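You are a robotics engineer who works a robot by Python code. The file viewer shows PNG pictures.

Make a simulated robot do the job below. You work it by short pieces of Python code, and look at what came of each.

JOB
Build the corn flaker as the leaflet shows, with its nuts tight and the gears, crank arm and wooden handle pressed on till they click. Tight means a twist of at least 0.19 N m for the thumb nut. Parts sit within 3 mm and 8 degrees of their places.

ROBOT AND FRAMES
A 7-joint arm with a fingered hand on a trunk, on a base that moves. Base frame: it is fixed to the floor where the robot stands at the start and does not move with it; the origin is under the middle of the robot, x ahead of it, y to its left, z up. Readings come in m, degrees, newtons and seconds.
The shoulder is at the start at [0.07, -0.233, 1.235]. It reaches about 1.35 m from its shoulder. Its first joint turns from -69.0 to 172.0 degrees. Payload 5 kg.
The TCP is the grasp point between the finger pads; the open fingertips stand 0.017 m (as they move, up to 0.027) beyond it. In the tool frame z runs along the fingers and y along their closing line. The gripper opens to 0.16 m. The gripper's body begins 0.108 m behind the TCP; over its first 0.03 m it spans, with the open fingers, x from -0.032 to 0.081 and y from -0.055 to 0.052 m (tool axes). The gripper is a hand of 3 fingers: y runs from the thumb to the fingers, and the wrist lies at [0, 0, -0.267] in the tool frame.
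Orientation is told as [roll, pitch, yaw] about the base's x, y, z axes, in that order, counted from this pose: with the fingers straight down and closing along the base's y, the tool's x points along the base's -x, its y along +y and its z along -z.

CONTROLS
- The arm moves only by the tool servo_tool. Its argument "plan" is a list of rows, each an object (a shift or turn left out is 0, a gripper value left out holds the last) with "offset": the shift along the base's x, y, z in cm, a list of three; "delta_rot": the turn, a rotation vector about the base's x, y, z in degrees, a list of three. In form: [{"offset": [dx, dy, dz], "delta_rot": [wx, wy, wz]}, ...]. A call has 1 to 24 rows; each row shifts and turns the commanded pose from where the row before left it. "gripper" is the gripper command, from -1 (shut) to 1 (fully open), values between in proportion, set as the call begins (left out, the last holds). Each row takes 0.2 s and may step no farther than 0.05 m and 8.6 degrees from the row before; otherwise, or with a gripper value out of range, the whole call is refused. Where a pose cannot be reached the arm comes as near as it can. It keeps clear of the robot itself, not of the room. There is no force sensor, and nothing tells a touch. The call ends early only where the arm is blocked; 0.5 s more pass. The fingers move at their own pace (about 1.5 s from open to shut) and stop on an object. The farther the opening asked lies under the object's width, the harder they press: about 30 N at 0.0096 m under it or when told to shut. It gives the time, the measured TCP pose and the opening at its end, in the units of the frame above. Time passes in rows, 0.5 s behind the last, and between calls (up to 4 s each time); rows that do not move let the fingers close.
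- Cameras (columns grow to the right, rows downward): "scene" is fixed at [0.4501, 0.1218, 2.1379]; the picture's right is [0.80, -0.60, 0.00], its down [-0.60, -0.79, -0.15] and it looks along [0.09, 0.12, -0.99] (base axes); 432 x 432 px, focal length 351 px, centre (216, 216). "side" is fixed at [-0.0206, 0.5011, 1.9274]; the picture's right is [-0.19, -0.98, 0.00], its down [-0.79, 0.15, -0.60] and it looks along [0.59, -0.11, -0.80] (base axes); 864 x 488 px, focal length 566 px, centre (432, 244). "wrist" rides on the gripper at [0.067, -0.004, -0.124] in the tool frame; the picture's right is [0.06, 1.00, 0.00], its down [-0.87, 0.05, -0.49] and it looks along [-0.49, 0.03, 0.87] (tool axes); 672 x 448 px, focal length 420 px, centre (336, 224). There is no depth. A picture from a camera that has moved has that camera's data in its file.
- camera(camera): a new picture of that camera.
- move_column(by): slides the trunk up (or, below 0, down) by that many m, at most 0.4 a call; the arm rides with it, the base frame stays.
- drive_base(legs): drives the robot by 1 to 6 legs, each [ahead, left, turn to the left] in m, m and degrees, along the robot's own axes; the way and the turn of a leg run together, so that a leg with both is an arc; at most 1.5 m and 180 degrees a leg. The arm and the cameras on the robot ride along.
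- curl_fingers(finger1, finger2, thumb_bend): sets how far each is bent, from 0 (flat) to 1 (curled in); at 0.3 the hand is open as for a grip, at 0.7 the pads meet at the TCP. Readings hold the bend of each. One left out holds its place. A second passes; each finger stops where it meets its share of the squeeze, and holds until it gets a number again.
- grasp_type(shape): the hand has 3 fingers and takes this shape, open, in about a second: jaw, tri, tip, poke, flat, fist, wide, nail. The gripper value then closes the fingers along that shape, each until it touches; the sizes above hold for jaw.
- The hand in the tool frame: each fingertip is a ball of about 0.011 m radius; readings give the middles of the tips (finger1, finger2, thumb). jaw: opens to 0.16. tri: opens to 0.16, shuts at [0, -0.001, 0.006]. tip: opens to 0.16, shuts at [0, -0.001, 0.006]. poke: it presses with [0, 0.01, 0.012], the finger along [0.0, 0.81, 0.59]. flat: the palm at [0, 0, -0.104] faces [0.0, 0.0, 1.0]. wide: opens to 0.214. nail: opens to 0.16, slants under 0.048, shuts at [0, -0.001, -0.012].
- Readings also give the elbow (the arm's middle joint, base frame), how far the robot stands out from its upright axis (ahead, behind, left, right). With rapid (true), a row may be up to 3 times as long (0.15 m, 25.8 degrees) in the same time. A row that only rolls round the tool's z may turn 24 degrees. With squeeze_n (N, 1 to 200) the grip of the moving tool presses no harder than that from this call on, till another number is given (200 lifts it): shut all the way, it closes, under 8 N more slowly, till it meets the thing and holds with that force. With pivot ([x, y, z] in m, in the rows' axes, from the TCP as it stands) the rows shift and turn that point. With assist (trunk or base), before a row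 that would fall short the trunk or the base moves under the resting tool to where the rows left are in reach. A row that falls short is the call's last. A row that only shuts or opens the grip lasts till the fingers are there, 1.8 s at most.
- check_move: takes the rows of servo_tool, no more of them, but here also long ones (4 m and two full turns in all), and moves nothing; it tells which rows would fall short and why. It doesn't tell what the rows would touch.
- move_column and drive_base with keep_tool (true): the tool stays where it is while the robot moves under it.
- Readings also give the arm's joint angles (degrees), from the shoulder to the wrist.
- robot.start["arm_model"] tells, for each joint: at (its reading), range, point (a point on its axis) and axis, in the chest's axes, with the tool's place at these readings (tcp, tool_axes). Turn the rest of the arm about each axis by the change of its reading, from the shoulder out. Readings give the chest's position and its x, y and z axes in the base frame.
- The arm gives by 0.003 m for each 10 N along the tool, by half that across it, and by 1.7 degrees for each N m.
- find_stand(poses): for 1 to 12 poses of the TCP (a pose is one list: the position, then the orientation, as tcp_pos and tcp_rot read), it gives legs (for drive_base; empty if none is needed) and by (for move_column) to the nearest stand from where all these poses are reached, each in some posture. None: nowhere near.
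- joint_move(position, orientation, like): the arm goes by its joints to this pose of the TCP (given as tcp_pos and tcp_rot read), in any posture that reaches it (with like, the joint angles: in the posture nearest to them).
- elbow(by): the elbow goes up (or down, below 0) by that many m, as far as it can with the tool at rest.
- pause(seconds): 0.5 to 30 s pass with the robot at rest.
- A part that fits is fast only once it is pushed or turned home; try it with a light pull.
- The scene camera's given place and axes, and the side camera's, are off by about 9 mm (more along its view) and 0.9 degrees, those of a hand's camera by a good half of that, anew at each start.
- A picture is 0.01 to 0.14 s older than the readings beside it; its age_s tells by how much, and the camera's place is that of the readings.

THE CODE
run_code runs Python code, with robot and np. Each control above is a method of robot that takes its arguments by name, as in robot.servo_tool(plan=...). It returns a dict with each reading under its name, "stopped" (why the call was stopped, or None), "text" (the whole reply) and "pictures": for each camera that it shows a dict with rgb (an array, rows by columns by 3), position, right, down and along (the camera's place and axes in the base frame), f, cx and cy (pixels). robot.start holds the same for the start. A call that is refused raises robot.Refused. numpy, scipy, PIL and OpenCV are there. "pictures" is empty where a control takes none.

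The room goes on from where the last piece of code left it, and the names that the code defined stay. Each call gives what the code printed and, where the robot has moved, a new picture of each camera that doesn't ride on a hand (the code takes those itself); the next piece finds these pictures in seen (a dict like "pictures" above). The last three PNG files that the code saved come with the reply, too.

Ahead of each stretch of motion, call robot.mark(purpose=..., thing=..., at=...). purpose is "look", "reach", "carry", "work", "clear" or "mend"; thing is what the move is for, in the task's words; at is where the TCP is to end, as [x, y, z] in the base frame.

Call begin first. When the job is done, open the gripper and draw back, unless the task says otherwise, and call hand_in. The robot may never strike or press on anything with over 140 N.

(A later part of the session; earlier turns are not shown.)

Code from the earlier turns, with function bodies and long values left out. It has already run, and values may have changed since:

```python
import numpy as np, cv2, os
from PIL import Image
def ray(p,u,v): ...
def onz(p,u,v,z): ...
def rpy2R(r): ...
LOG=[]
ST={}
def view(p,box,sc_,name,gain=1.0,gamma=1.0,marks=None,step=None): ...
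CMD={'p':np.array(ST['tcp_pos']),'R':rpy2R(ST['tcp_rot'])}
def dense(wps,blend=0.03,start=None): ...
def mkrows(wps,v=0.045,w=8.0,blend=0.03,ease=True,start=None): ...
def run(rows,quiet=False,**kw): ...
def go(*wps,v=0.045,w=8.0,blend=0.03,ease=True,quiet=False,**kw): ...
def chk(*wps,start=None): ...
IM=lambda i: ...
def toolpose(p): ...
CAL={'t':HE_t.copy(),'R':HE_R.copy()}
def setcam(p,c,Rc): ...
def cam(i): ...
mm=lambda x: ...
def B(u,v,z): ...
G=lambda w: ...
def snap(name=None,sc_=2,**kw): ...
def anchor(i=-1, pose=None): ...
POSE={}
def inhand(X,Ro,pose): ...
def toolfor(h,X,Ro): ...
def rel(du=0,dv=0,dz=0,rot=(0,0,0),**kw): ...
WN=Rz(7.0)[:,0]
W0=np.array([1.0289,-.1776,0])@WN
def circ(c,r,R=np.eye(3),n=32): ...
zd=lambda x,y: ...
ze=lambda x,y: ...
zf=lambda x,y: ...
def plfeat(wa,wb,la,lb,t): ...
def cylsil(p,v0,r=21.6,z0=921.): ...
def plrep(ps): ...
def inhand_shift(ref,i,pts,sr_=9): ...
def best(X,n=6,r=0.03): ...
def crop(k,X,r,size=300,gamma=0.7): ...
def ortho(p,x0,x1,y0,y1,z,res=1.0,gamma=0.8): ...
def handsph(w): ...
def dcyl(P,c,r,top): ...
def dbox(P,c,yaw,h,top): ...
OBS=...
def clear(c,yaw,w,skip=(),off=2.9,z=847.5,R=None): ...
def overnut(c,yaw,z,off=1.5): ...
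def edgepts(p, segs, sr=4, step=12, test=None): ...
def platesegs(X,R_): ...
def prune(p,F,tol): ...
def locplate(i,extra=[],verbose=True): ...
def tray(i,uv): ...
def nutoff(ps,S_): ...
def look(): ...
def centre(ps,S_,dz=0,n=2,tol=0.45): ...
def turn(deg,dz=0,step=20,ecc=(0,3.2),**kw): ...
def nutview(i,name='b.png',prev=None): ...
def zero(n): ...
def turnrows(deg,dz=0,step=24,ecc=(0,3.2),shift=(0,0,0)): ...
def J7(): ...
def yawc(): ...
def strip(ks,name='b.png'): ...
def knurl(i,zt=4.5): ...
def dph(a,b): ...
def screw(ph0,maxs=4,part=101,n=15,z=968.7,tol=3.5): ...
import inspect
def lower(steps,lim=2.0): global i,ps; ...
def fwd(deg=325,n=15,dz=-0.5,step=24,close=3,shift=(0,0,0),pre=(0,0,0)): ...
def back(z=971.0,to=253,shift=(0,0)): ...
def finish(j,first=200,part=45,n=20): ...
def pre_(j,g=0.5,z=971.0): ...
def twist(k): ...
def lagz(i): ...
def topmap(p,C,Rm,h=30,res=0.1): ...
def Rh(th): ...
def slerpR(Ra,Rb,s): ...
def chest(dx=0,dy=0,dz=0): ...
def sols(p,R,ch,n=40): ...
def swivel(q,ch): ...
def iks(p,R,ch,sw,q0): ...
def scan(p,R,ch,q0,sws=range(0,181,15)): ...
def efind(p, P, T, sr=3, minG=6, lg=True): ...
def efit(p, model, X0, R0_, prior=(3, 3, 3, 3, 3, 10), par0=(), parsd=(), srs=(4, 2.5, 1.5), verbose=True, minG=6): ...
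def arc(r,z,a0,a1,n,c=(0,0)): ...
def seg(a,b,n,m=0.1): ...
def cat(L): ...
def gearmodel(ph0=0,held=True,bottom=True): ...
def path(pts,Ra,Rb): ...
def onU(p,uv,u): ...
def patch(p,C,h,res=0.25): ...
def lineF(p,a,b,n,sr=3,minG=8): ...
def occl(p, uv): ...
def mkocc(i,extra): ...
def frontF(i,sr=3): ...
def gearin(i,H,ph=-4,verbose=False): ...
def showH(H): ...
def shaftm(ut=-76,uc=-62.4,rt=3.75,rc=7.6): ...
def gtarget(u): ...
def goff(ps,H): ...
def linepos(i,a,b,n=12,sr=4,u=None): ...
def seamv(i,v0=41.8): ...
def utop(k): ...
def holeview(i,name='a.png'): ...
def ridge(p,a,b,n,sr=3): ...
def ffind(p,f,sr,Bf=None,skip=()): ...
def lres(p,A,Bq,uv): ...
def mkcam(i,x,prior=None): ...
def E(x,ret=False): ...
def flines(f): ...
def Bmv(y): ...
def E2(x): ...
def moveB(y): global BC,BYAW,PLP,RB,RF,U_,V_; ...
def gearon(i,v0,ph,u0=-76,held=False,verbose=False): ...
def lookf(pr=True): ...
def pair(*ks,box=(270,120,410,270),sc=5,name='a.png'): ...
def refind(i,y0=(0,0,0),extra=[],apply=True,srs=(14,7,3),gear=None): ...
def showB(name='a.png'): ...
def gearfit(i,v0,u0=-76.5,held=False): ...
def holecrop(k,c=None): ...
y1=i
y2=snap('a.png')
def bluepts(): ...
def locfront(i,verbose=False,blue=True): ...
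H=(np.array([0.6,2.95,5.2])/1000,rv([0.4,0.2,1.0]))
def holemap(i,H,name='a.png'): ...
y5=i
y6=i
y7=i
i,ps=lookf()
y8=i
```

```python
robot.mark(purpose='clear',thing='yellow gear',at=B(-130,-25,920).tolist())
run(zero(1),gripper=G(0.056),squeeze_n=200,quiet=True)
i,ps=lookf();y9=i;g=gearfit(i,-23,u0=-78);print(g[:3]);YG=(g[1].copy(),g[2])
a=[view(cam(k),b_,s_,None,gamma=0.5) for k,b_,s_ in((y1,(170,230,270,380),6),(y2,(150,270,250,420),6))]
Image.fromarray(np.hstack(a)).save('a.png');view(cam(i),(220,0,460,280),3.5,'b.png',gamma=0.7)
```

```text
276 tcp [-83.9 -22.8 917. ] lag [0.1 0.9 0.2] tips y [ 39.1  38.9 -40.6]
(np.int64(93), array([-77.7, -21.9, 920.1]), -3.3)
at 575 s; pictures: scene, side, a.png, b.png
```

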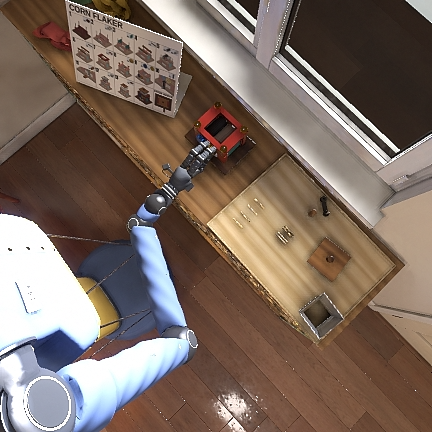

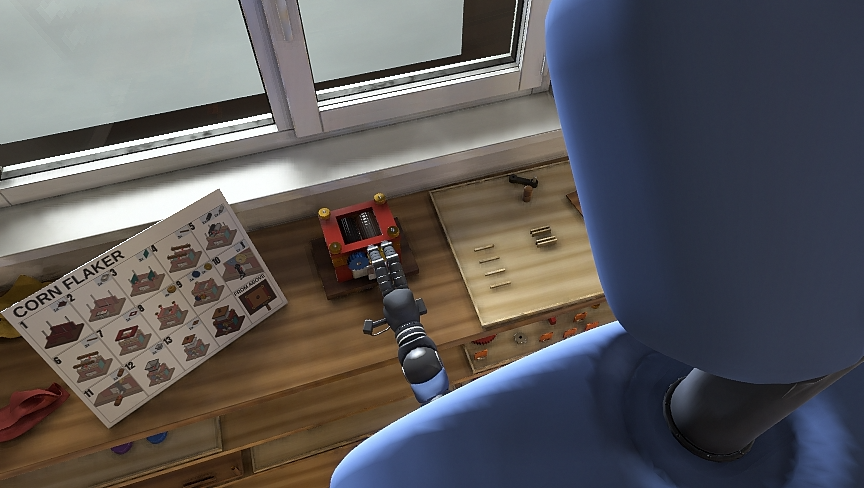

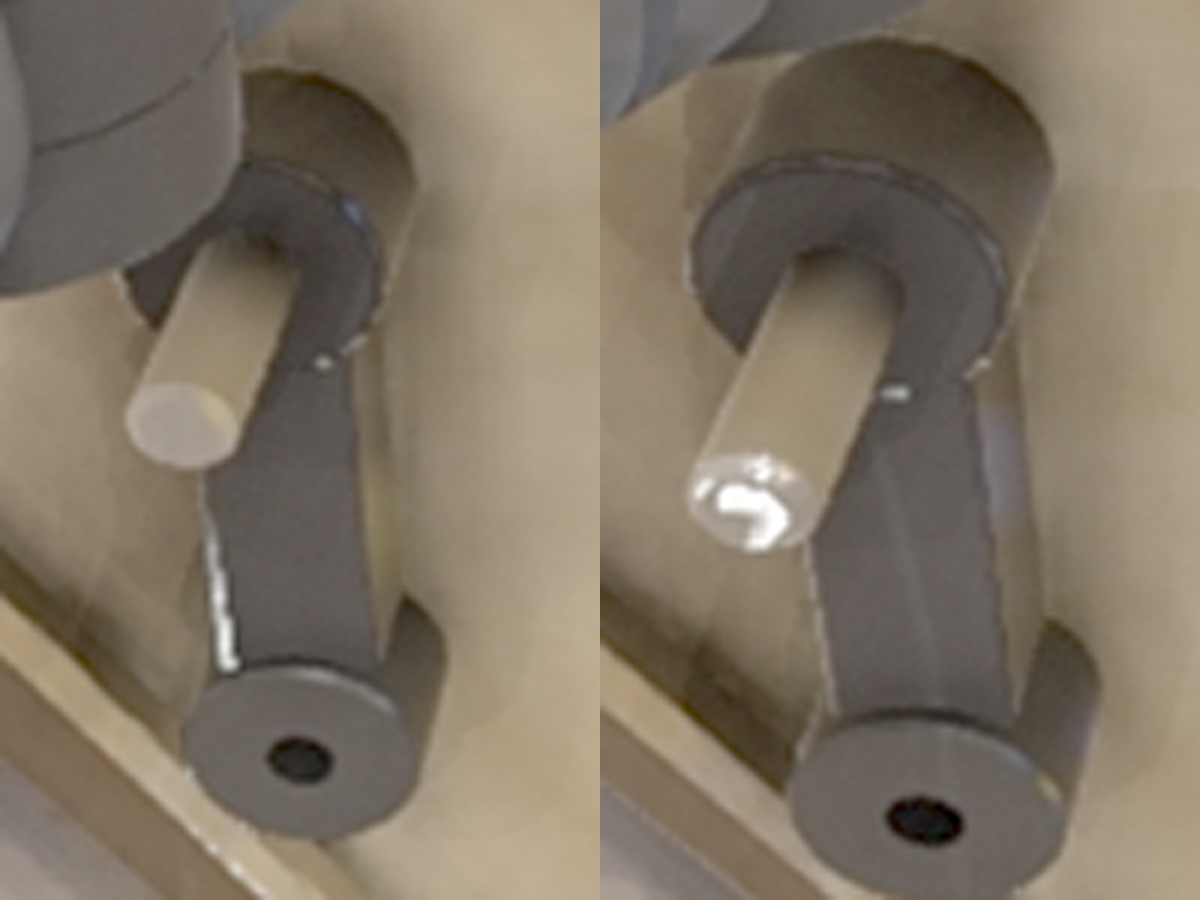

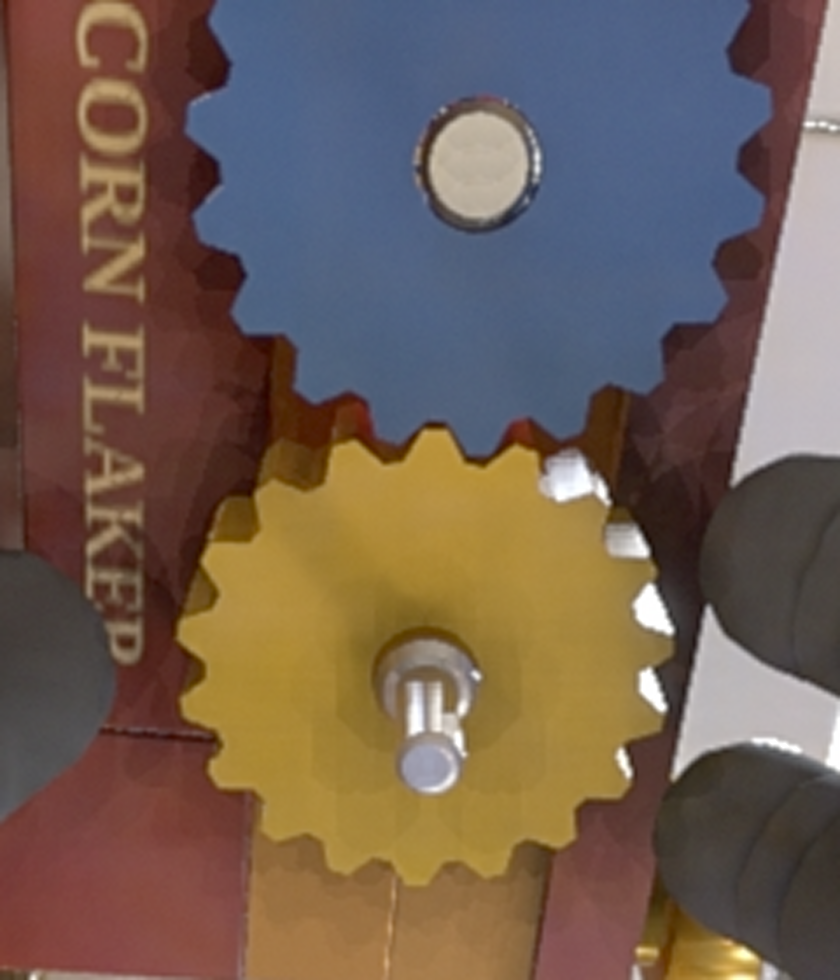

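```python
def cz(k,x0,y0,sc,x,y): return (cam(k),x0+x/sc,y0+y/sc)
hubA=cz(y2,150,270,6,924-600,820);pinA=cz(y2,150,270,6,752-600,502);bossA=cz(y2,150,270,6,848-600,278)
print(onz(*hubA,0.843),onz(*bossA,0.840),onz(*pinA,0.862),onz(*cz(y1,170,230,6,299,759),0.843),onz(*cz(y1,170,230,6,181,426),0.862))
def crankm(side=1):
    def m(L=55.5,rh=10.8,hh=16,ro=3.1,rb=10.6,zb=2.8,w=6.6,za=3.2,rp=3.3,zp=-19):
        return cat([arc(rh,0,0,345,24),arc(ro,0,0,330,12),arc(rb,zb,50,310,18,(-L,0)),arc(rp,zp,0,330,12,(-L,0)),arc(rb,hh,110,220,10,(-L,0)),arc(rh,hh,*( (95,135) if side>0 else (225,265)),4),
          seg([-L+12,side*w,za],[-15,side*w,za],8),seg([-30,-side*w,za],[-15,-side*w,za],5),seg([-L+13,side*w,hh],[-12,side*w,hh],8)])
    return m
Xh=onz(*hubA,0.843);Xb_=onz(*bossA,0.840);ang=np.degrees(np.arctan2(*(Xh-Xb_)[1::-1]));print(ang)
Rc=rpy2R([0,0,ang+180]);print(Rc[:,0],Rc[:,1])
CP0=(55.5,10.8,16,3.1,10.6,2.8,6.6,3.2,3.3,-19)
ims=[]
for k in(y2,y1):
    Xc,Rc2,P,par=efit(cam(k),crankm(-1),Xh,Rc,prior=(2,2,0.3,0.01,0.01,3),par0=CP0,parsd=(2,1,1.5,.4,1,1.5,1,1.5,.4,2),srs=(4,2.5,1.5),minG=4);print(mm(Xc))
    b_=(150,270,250,430) if k==y2 else (170,230,270,390);ims.append(view(cam(k),b_,6,None,gamma=0.5,marks=list(P)))
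Image.fromarray(np.hstack(ims)).save('a.png');print(WN,W0,Xh@WN-W0,Xb_@WN-W0)
```

```text
[0.9518 0.0946 0.843 ] [0.9273 0.0478 0.84  ] [0.9254 0.0465 0.862 ] [0.9543 0.0955 0.843 ] [0.9278 0.0473 0.862 ]
62.4185778940099
[0.463  0.8864 0.    ] [ 0.8864 -0.463   0.    ]
efit corr [-0.4  -0.26  0.02 -0.    0.    1.14] par [ 54.71  10.88  12.82   2.94  10.63   0.63   6.73   2.83   3.99 -19.37] n 101 in 73 med 0.28
[951.3  94.4 843. ]
efit corr [ 1.66  1.64 -0.04 -0.   -0.    1.63] par [ 56.38  10.85  14.65   2.88  10.4    5.24   6.43   3.33   4.04 -20.81] n 85 in 63 med 0.27
[954.   95.3 843. ]
[0.9925 0.1219 0.    ] 0.999586740035002 -0.043398367750860034 -0.0733516702479815
at 575 s; pictures: a.png
```

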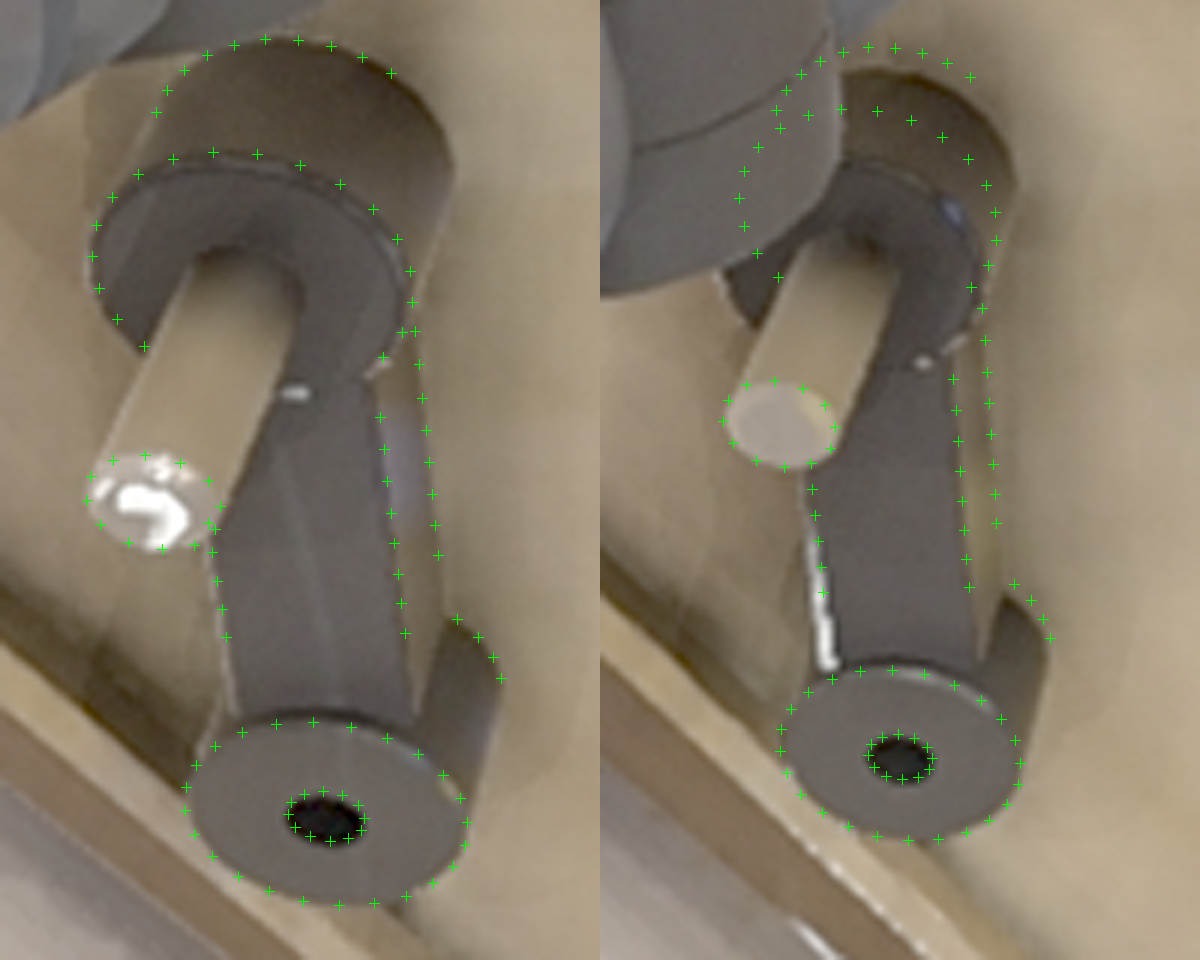

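```python
def tool_ray(k,uv):
    pt,Rt=toolpose(LOG[k]);o,d=ray(setcam(IM(k),pt+Rt@CAL['t'],Rt@CAL['R']),*uv);return Rt.T@(o-pt)*1000,Rt.T@d
def pairpt(k,a,b,dx=30):
    (o,d1),(_,d2)=tool_ray(k,np.array(a)/2),tool_ray(k,np.array(b)/2);s=np.linalg.lstsq(np.c_[d1,-d2],np.array([dx,0,0.]),rcond=None)[0];return (o+d1*s[0]).round(1),(o+d2*s[1]).round(1)
print('open36',pairpt(165,(1010,297),(958,484)),LOG[165]['tips'][0]);print('nut grip',pairpt(217,(942,292),(892,476)),LOG[217]['tips'][0])
def atx(k,uv,x):
    o,d=tool_ray(k,np.array(uv)/2);return (o+d*(x-o[0])/d[0]).round(1)
for x in(28,29,30,31): print(x,'mid knuckle',atx(217,(1202,418),x),'rim',atx(217,(1072,415),x),atx(217,(1332,462),x),'distal rim',atx(217,(866,290),x),atx(217,(1018,303),x))
for x in(13,15,17): print(x,'thumb',atx(217,(445,371),x),atx(217,(358,378),x),atx(217,(535,375),x),atx(217,(130,460),x))
# sill front edge from two hand pictures
view(cam(175),(0,0,672,448),1.3,'a.png');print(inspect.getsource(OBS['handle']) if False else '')
print([(b[1],round(b[0],2)) for b in best(np.array([0.965,0.05,0.95]),n=12)])
```

```text
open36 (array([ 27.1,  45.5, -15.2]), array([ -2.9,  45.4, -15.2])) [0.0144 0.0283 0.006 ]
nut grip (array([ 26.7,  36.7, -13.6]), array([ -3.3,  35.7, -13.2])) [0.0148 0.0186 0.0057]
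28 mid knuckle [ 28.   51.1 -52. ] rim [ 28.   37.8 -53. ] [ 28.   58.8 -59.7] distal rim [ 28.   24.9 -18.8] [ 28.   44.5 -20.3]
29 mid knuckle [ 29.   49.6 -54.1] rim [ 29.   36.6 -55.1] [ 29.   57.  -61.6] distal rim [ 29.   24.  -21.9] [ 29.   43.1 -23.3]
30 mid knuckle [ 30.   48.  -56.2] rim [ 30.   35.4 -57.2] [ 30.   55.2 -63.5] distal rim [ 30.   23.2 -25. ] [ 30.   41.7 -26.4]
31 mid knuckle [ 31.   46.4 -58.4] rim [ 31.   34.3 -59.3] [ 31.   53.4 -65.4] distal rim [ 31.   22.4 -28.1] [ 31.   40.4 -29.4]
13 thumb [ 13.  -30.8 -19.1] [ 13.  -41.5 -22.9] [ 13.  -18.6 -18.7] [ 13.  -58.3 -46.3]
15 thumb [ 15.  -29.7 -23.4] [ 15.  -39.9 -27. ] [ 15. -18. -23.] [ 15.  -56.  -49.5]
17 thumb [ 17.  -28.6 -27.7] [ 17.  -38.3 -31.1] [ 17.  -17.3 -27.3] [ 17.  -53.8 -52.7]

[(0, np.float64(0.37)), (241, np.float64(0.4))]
at 575 s; pictures: a.png
```

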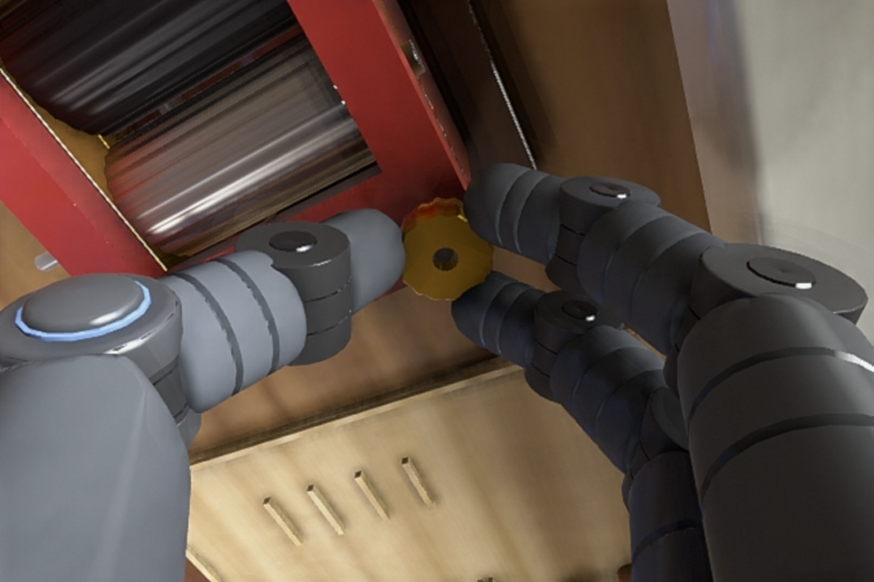

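```python
anchor(pose=POSE[y9]);Ra=CMD['R'].copy();Rp=rpy2R([0,-8,-2]);print(Rp[:,2])
pin=np.array([0.9265,0.047,0.8535]);Pp=pin-Rp@np.array([-2,3.5,6])/1000;print(mm(Pp))
wps=[(B(-140,-28,921),Ra)]+path([((0.66,0.33,0.975),0.1),((0.74,0.17,1.02),0.5),((0.86,0.06,1.0),0.92),(Pp-Rp[:,2]*0.095,1),(Pp-Rp[:,2]*0.042,1)],Ra,Rp)
chk(*wps,(Pp,Rp),(Pp+[-0.025,-0.026,0],Rp),(Pp+[-0.14,-0.045,0],Rp))
rows=mkrows(wps,blend=0.025);print(len(rows))
```

```text
[ 0.1391 -0.0049 -0.9903]
[923.6  43.6 859.2]
every row is in reach
fingertips at the last pose, as now bent (base frame): [[0.771, 0.038, 0.85], [0.8, 0.037, 0.854], [0.783, -0.041, 0.854]]
20
at 575 s; pictures: scene, side
```

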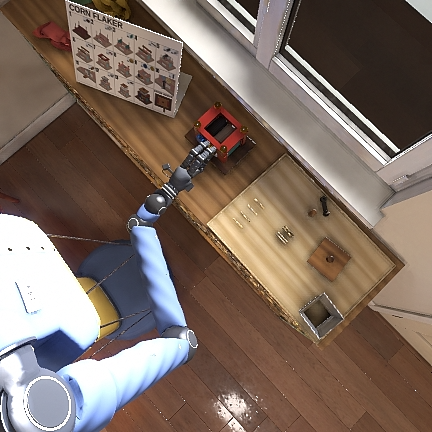

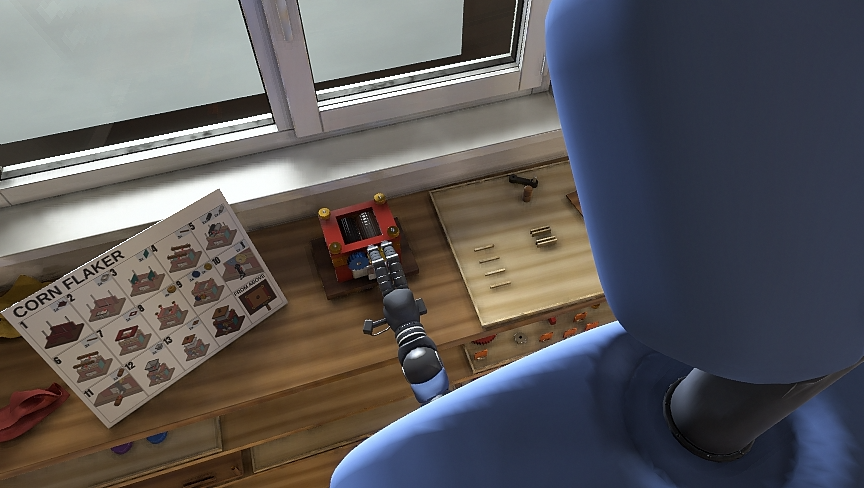

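```python
wps[-1]=(Pp-Rp[:,2]*0.058,Rp);wps[-2]=(Pp-Rp[:,2]*0.105,Rp)
robot.mark(purpose='reach',thing='crank arm',at=Pp.tolist())
go(*wps,blend=0.025)
i=snap('a.png',gamma=0.8,marks=[circ([0.9265,0.047,0.861],0.0038),circ([0.8815,0.0800,0.871],0.0105),circ([0.9529,0.0955,0.8407],0.0108)]);r1=i;print(ST['elbow'])
```

```text
t 579.2 tcp [0.9153 0.0447 0.9156] [-0.2, -7.9, -1.8] err mm [-0.2  0.8 -1. ] deg [-0.19  0.11  0.17] w 0.0569 q [72.0, 37.0, -87.3, 72.7, -71.2, -16.3, 34.6]
snap 277 pose [915.4  43.4 915.2] [-0.21 -7.93 -1.84] vs cmd [-0.1 -0.5 -1.4] [-0.21  0.08  0.13]
[0.5196, -0.1892, 1.3716]
at 579 s; pictures: scene, side, a.png
```

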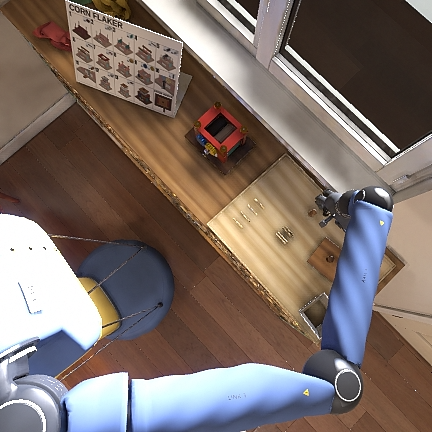

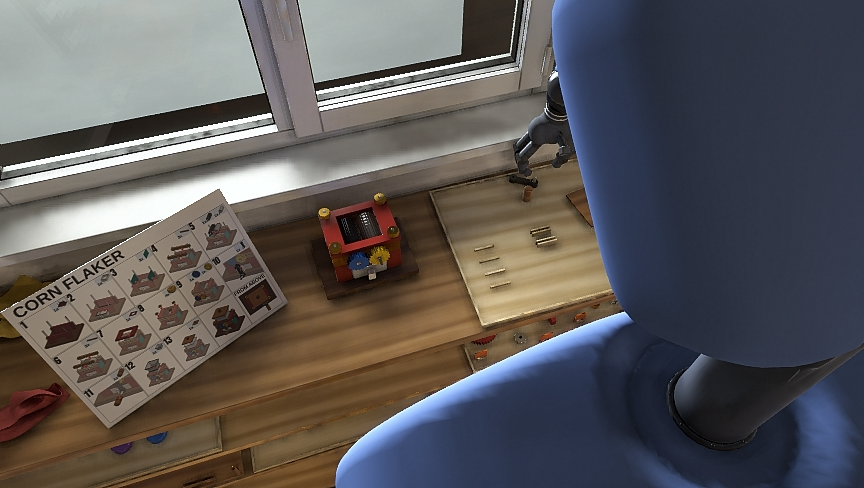

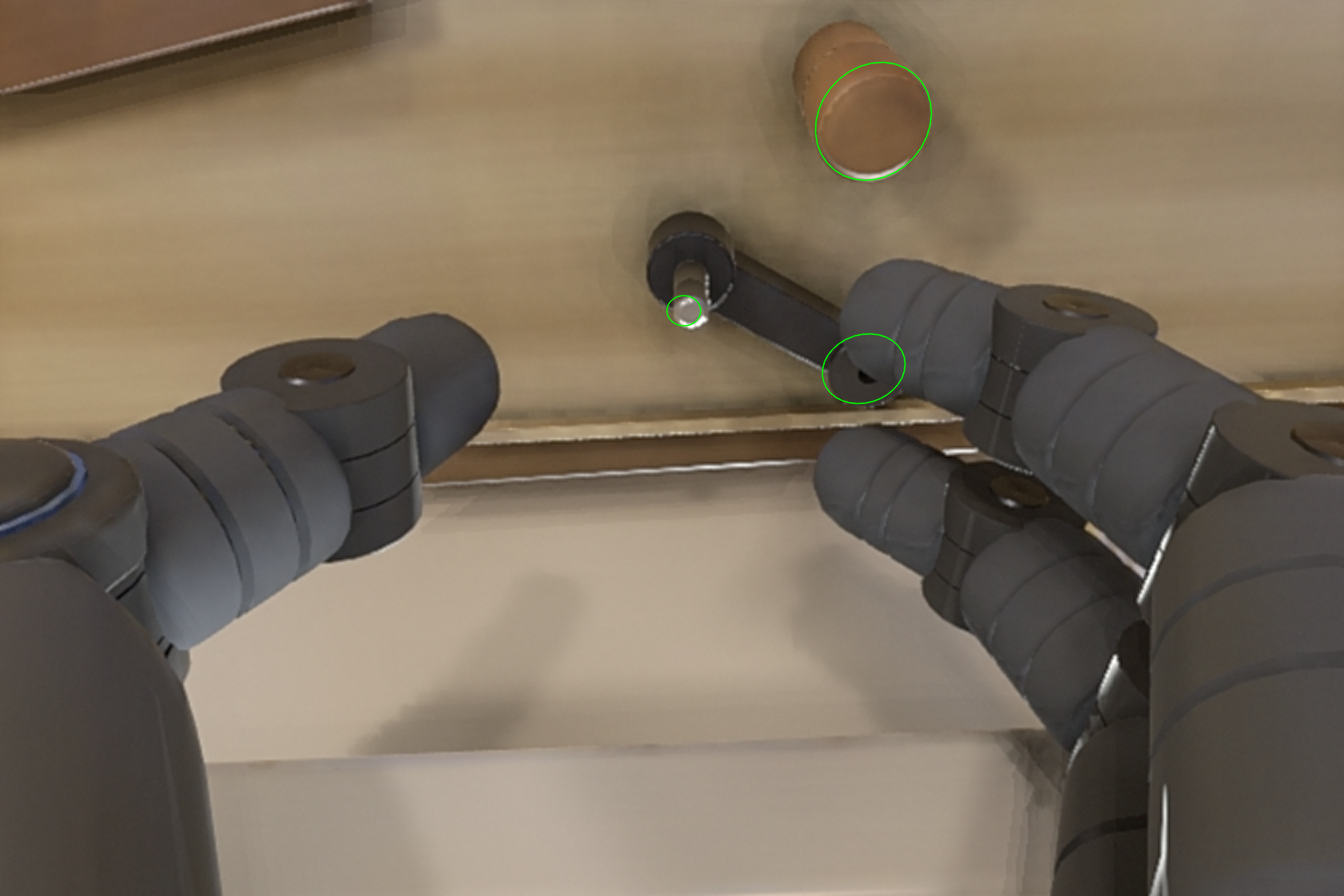

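```python
anchor(i);p=cam(i)
for z in(0.940,0.947,0.955): print(z,round((onz(p,600/2,749/2,z)@WN-W0)*1000,1))
pin[:2]=onz(p,688/2,313/2,0.861)[:2];print(pin);Pp=pin-Rp@np.array([-2,3.5,6])/1000
go((Pp-Rp[:,2]*0.024,Rp),v=0.011,gripper=G(0.015))
i=snap('a.png',gamma=0.8,marks=[circ(np.r_[pin[:2],0.861],0.0038),circ([0.8815,0.0800,0.871],0.0105)]);r2=i;print(ST['fingertips'])
for z in(0.940,0.947,0.955): print(z,round((onz(cam(i),600/2,749/2,z)@WN-W0)*1000,1))
```

```text
0.94 -26.7
0.947 -37.4
0.955 -49.6
[0.927  0.048  0.8535]
t 580.4 tcp [0.9198 0.0445 0.8833] [-0.2, -8.0, -1.9] err mm [-0.9 -0.2  0.4] deg [-0.2   0.01  0.07] w 0.0174 q [70.3, 35.5, -87.7, 69.5, -68.7, -16.6, 32.5]
snap 278 pose [920.2  44.8 883.2] [-0.23 -7.99 -1.91] vs cmd [-0.5  0.1  0.3] [-0.23  0.02  0.06]
[[0.0146, 0.0153, 0.0044], [-0.015, 0.0149, 0.0034], [-0.0003, -0.0151, 0.0021]]
0.94 -70.5
0.947 -81.2
0.955 -93.4
at 580 s; pictures: scene, side, a.png
```

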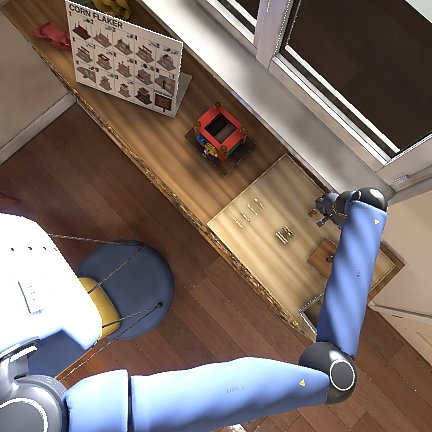

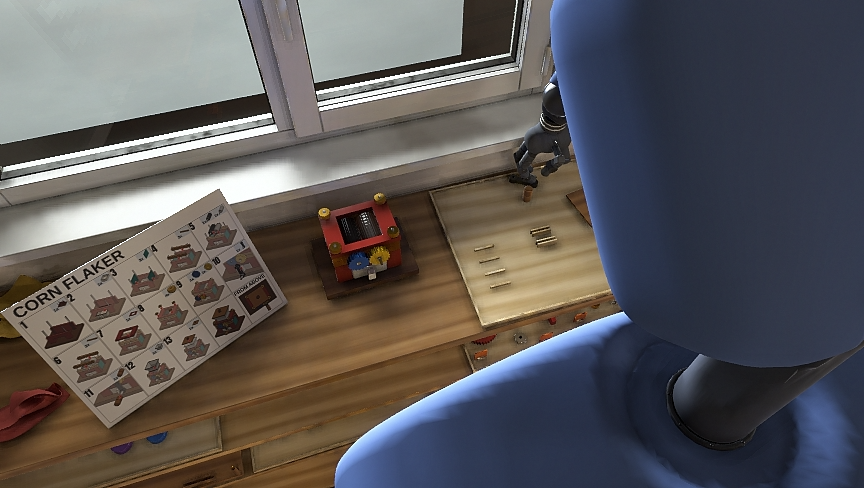

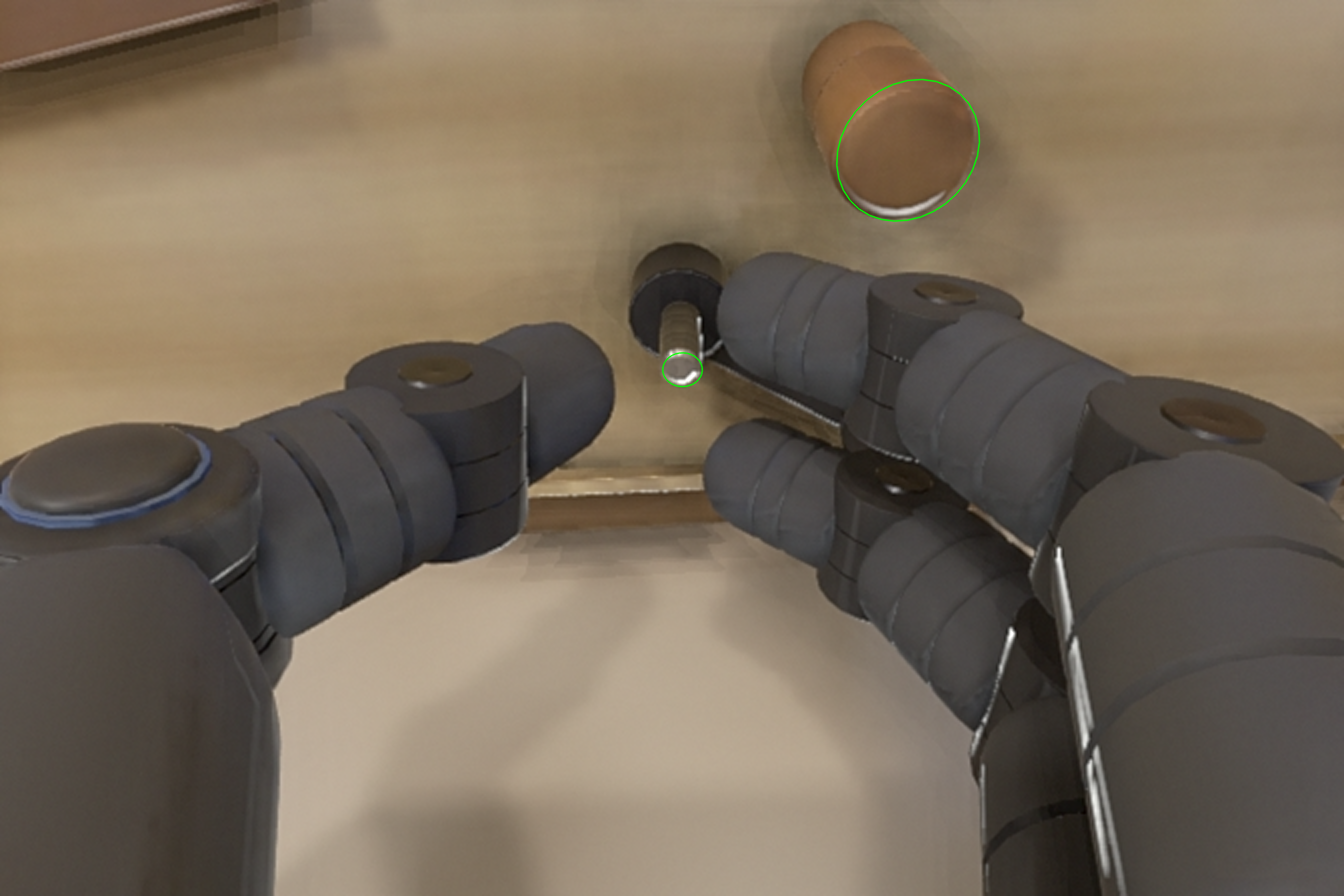

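```python
go((Pp,Rp),v=0.009)
r3=snap('b.png',gamma=0.8,marks=[circ(np.r_[pin[:2],0.861],0.0038),circ([0.8815,0.0800,0.871],0.0105)])
run(zero(2),gripper=-1,squeeze_n=8)
r4=snap('a.png',gamma=0.8,marks=[circ(np.r_[pin[:2],0.861],0.0038),circ([0.8815,0.0800,0.871],0.0105)]);print(ST['fingertips'])
```

```text
t 581.6 tcp [0.9247 0.0436 0.8583] [-0.2, -8.0, -1.9] err mm [ 0.6 -1.  -0.9] deg [-0.2   0.01  0.07] w 0.0141 q [69.0, 34.5, -88.0, 66.8, -66.8, -16.5, 30.6]
snap 279 pose [924.9  43.6 858.6] [-0.22 -8.01 -1.88] vs cmd [ 0.8 -1.  -0.5] [-0.22  0.    0.08]
t 582.9 tcp [0.9247 0.044  0.8586] [-0.1, -8.0, -1.9] err mm [ 0.6 -0.6 -0.6] deg [-0.1   0.    0.09] w 0.0011 q [69.0, 34.5, -88.0, 66.9, -66.7, -16.5, 30.6]
snap 280 pose [924.9  43.9 858.9] [-0.12 -8.04 -1.89] vs cmd [ 0.8 -0.6 -0.2] [-0.12 -0.04  0.09]
[[0.0143, 0.0097, 0.0057], [-0.0156, 0.0111, 0.0059], [-0.0001, -0.0115, 0.0041]]
at 583 s; pictures: scene, side, b.png, a.png
```

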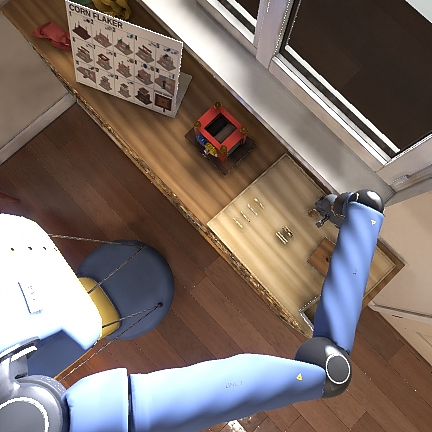

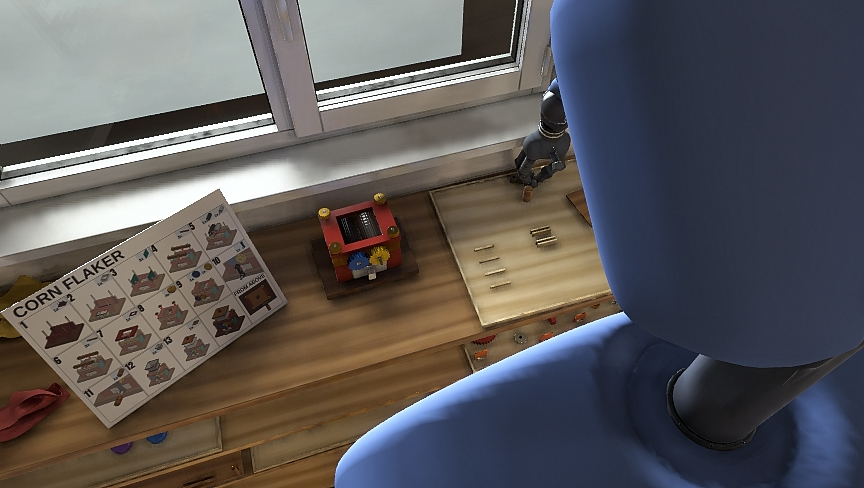

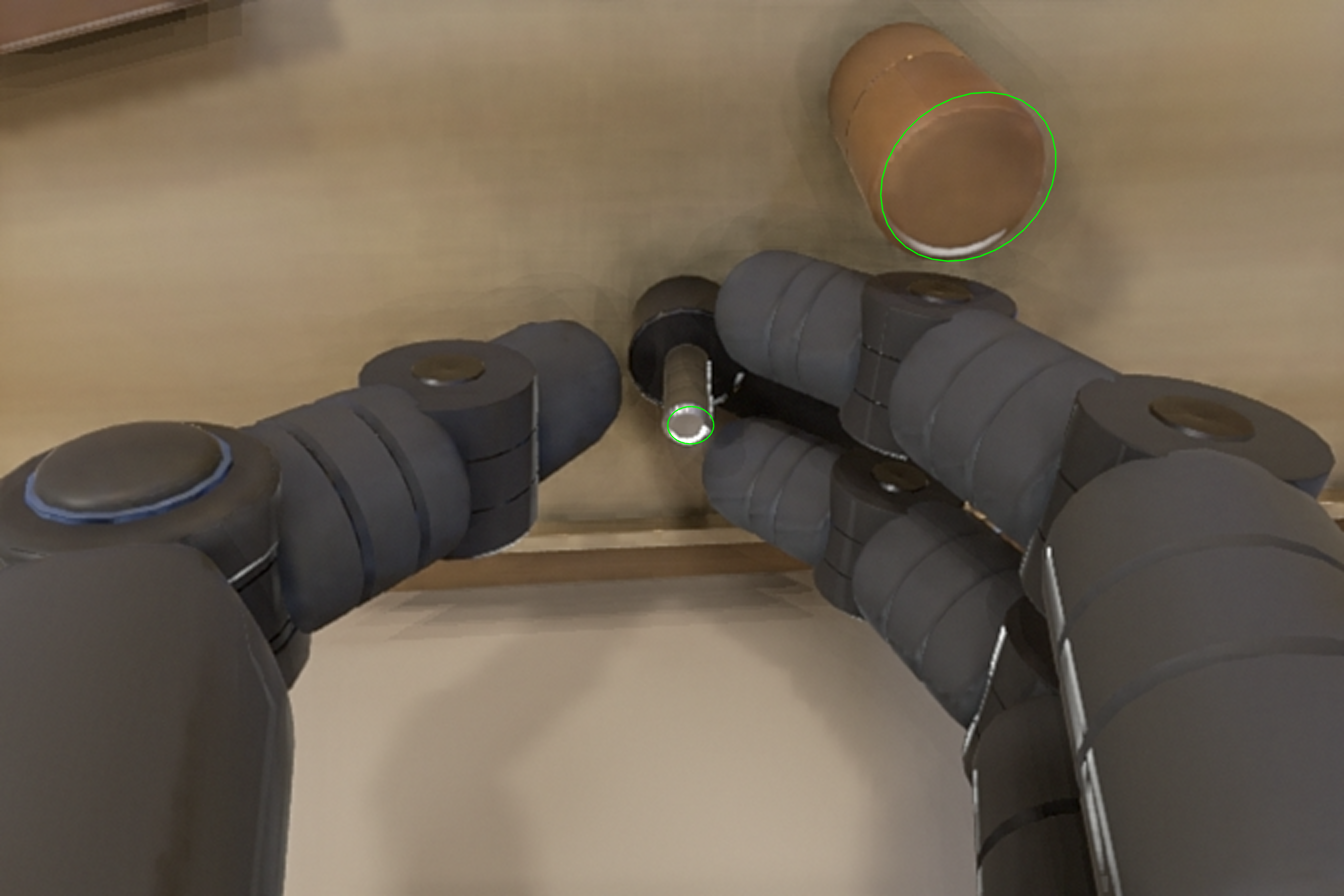

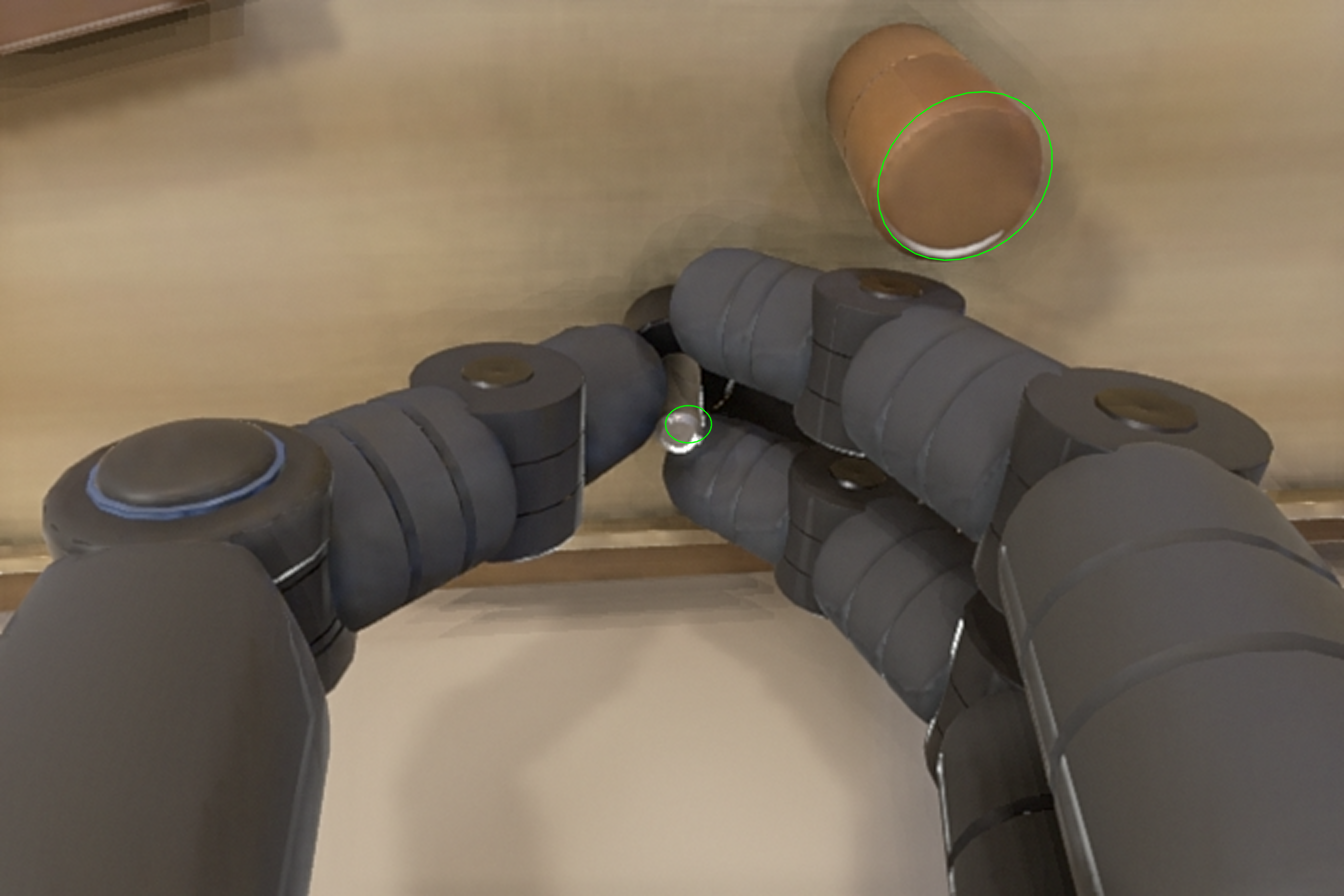

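```python
z_=CMD['p'][2]
dw=[(np.array([0.9215,0.023,z_]),Rp),(np.array([0.903,0.011,z_]),Rp),(np.array([0.860,0.006,z_]),Rp),(np.array([0.783,0.000,z_]),Rp)]
pts,_=dense(dw,0.01,None);h=np.array([0.9529,0.0955]);md=1
for q in pts:
    b=q[:2]+[0.003,0.003];h=b+(h-b)/np.linalg.norm(h-b)*0.055
    md=min(md,min(np.linalg.norm(b+(h-b)*s-[0.8815,0.080]) for s in(0.5,0.75,1)))
print(b,h,md)
robot.mark(purpose='carry',thing='crank arm',at=dw[-1][0].tolist())
go(*dw[:2],v=0.010,blend=0.01)
r5=snap('a.png',gamma=0.8,marks=[circ([0.8815,0.0800,0.871],0.0105)]);print(ST['fingertips'])
```

```text
[0.786 0.003] [0.8399 0.0137] 0.051003559545280464
t 584.5 tcp [0.902  0.0112 0.8575] [0.0, -8.1, -1.9] err mm [-1.   0.2 -1.7] deg [-0.  -0.1  0.1] w 0.0004 q [68.1, 38.4, -87.5, 70.6, -66.2, -16.8, 30.3]
snap 281 pose [902.3  11.6 857.8] [-0.02 -8.11 -1.95] vs cmd [-0.7  0.6 -1.3] [-0.03 -0.11  0.05]
[[0.0143, 0.0116, 0.0063], [-0.0156, 0.0111, 0.0059], [-0.0006, -0.0107, 0.0049]]
at 584 s; pictures: scene, side, a.png
```

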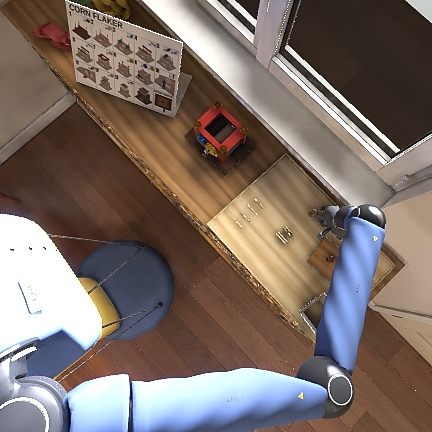

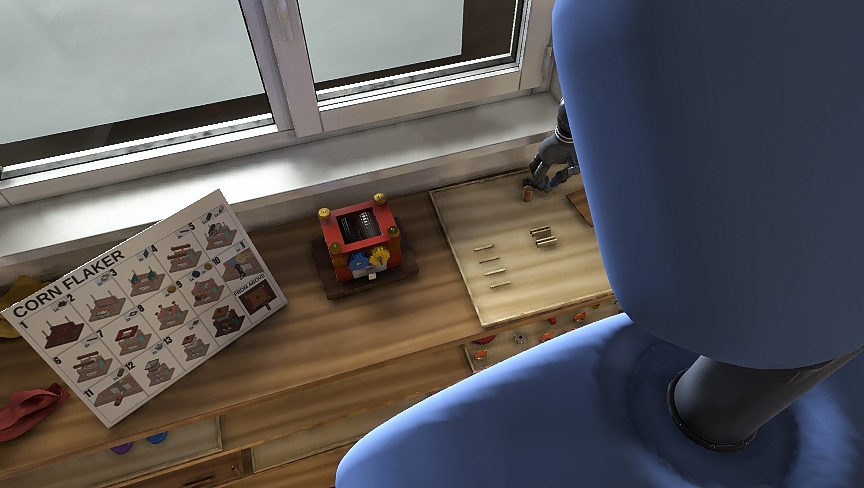

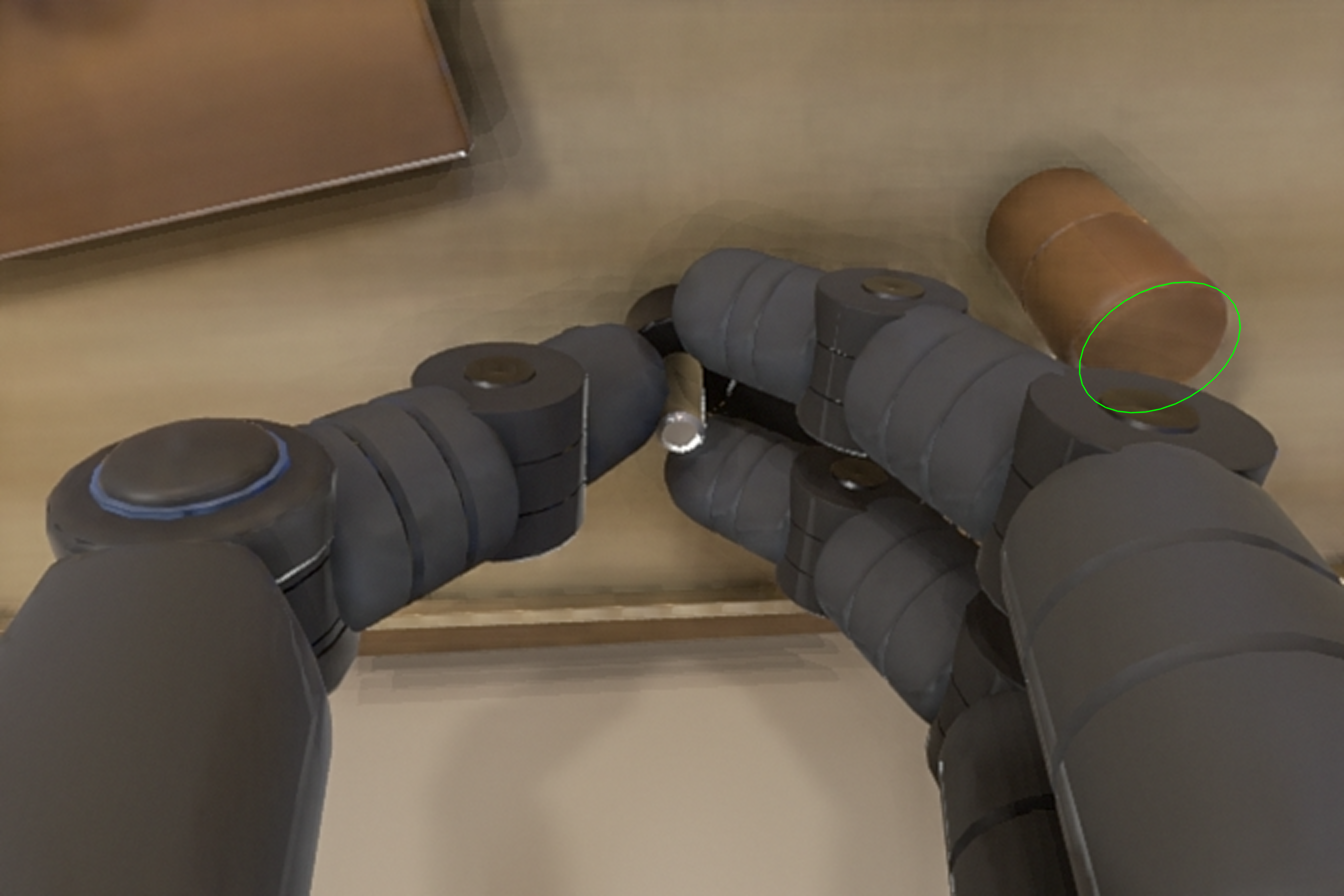

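```python
i=snap('r6'); print(i, ST)
import inspect
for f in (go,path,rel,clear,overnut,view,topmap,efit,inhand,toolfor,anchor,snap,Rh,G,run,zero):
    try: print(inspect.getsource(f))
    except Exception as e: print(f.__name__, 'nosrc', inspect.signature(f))
```

```text
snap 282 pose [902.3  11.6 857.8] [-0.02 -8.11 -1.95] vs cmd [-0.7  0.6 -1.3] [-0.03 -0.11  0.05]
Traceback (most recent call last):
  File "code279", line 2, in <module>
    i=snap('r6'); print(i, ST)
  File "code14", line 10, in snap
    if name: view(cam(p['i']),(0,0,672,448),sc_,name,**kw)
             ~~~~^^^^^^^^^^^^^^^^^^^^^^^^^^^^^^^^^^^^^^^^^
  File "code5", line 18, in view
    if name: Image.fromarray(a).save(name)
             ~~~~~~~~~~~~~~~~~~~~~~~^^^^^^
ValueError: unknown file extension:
at 584 s; pictures: none, as the robot has not moved
```

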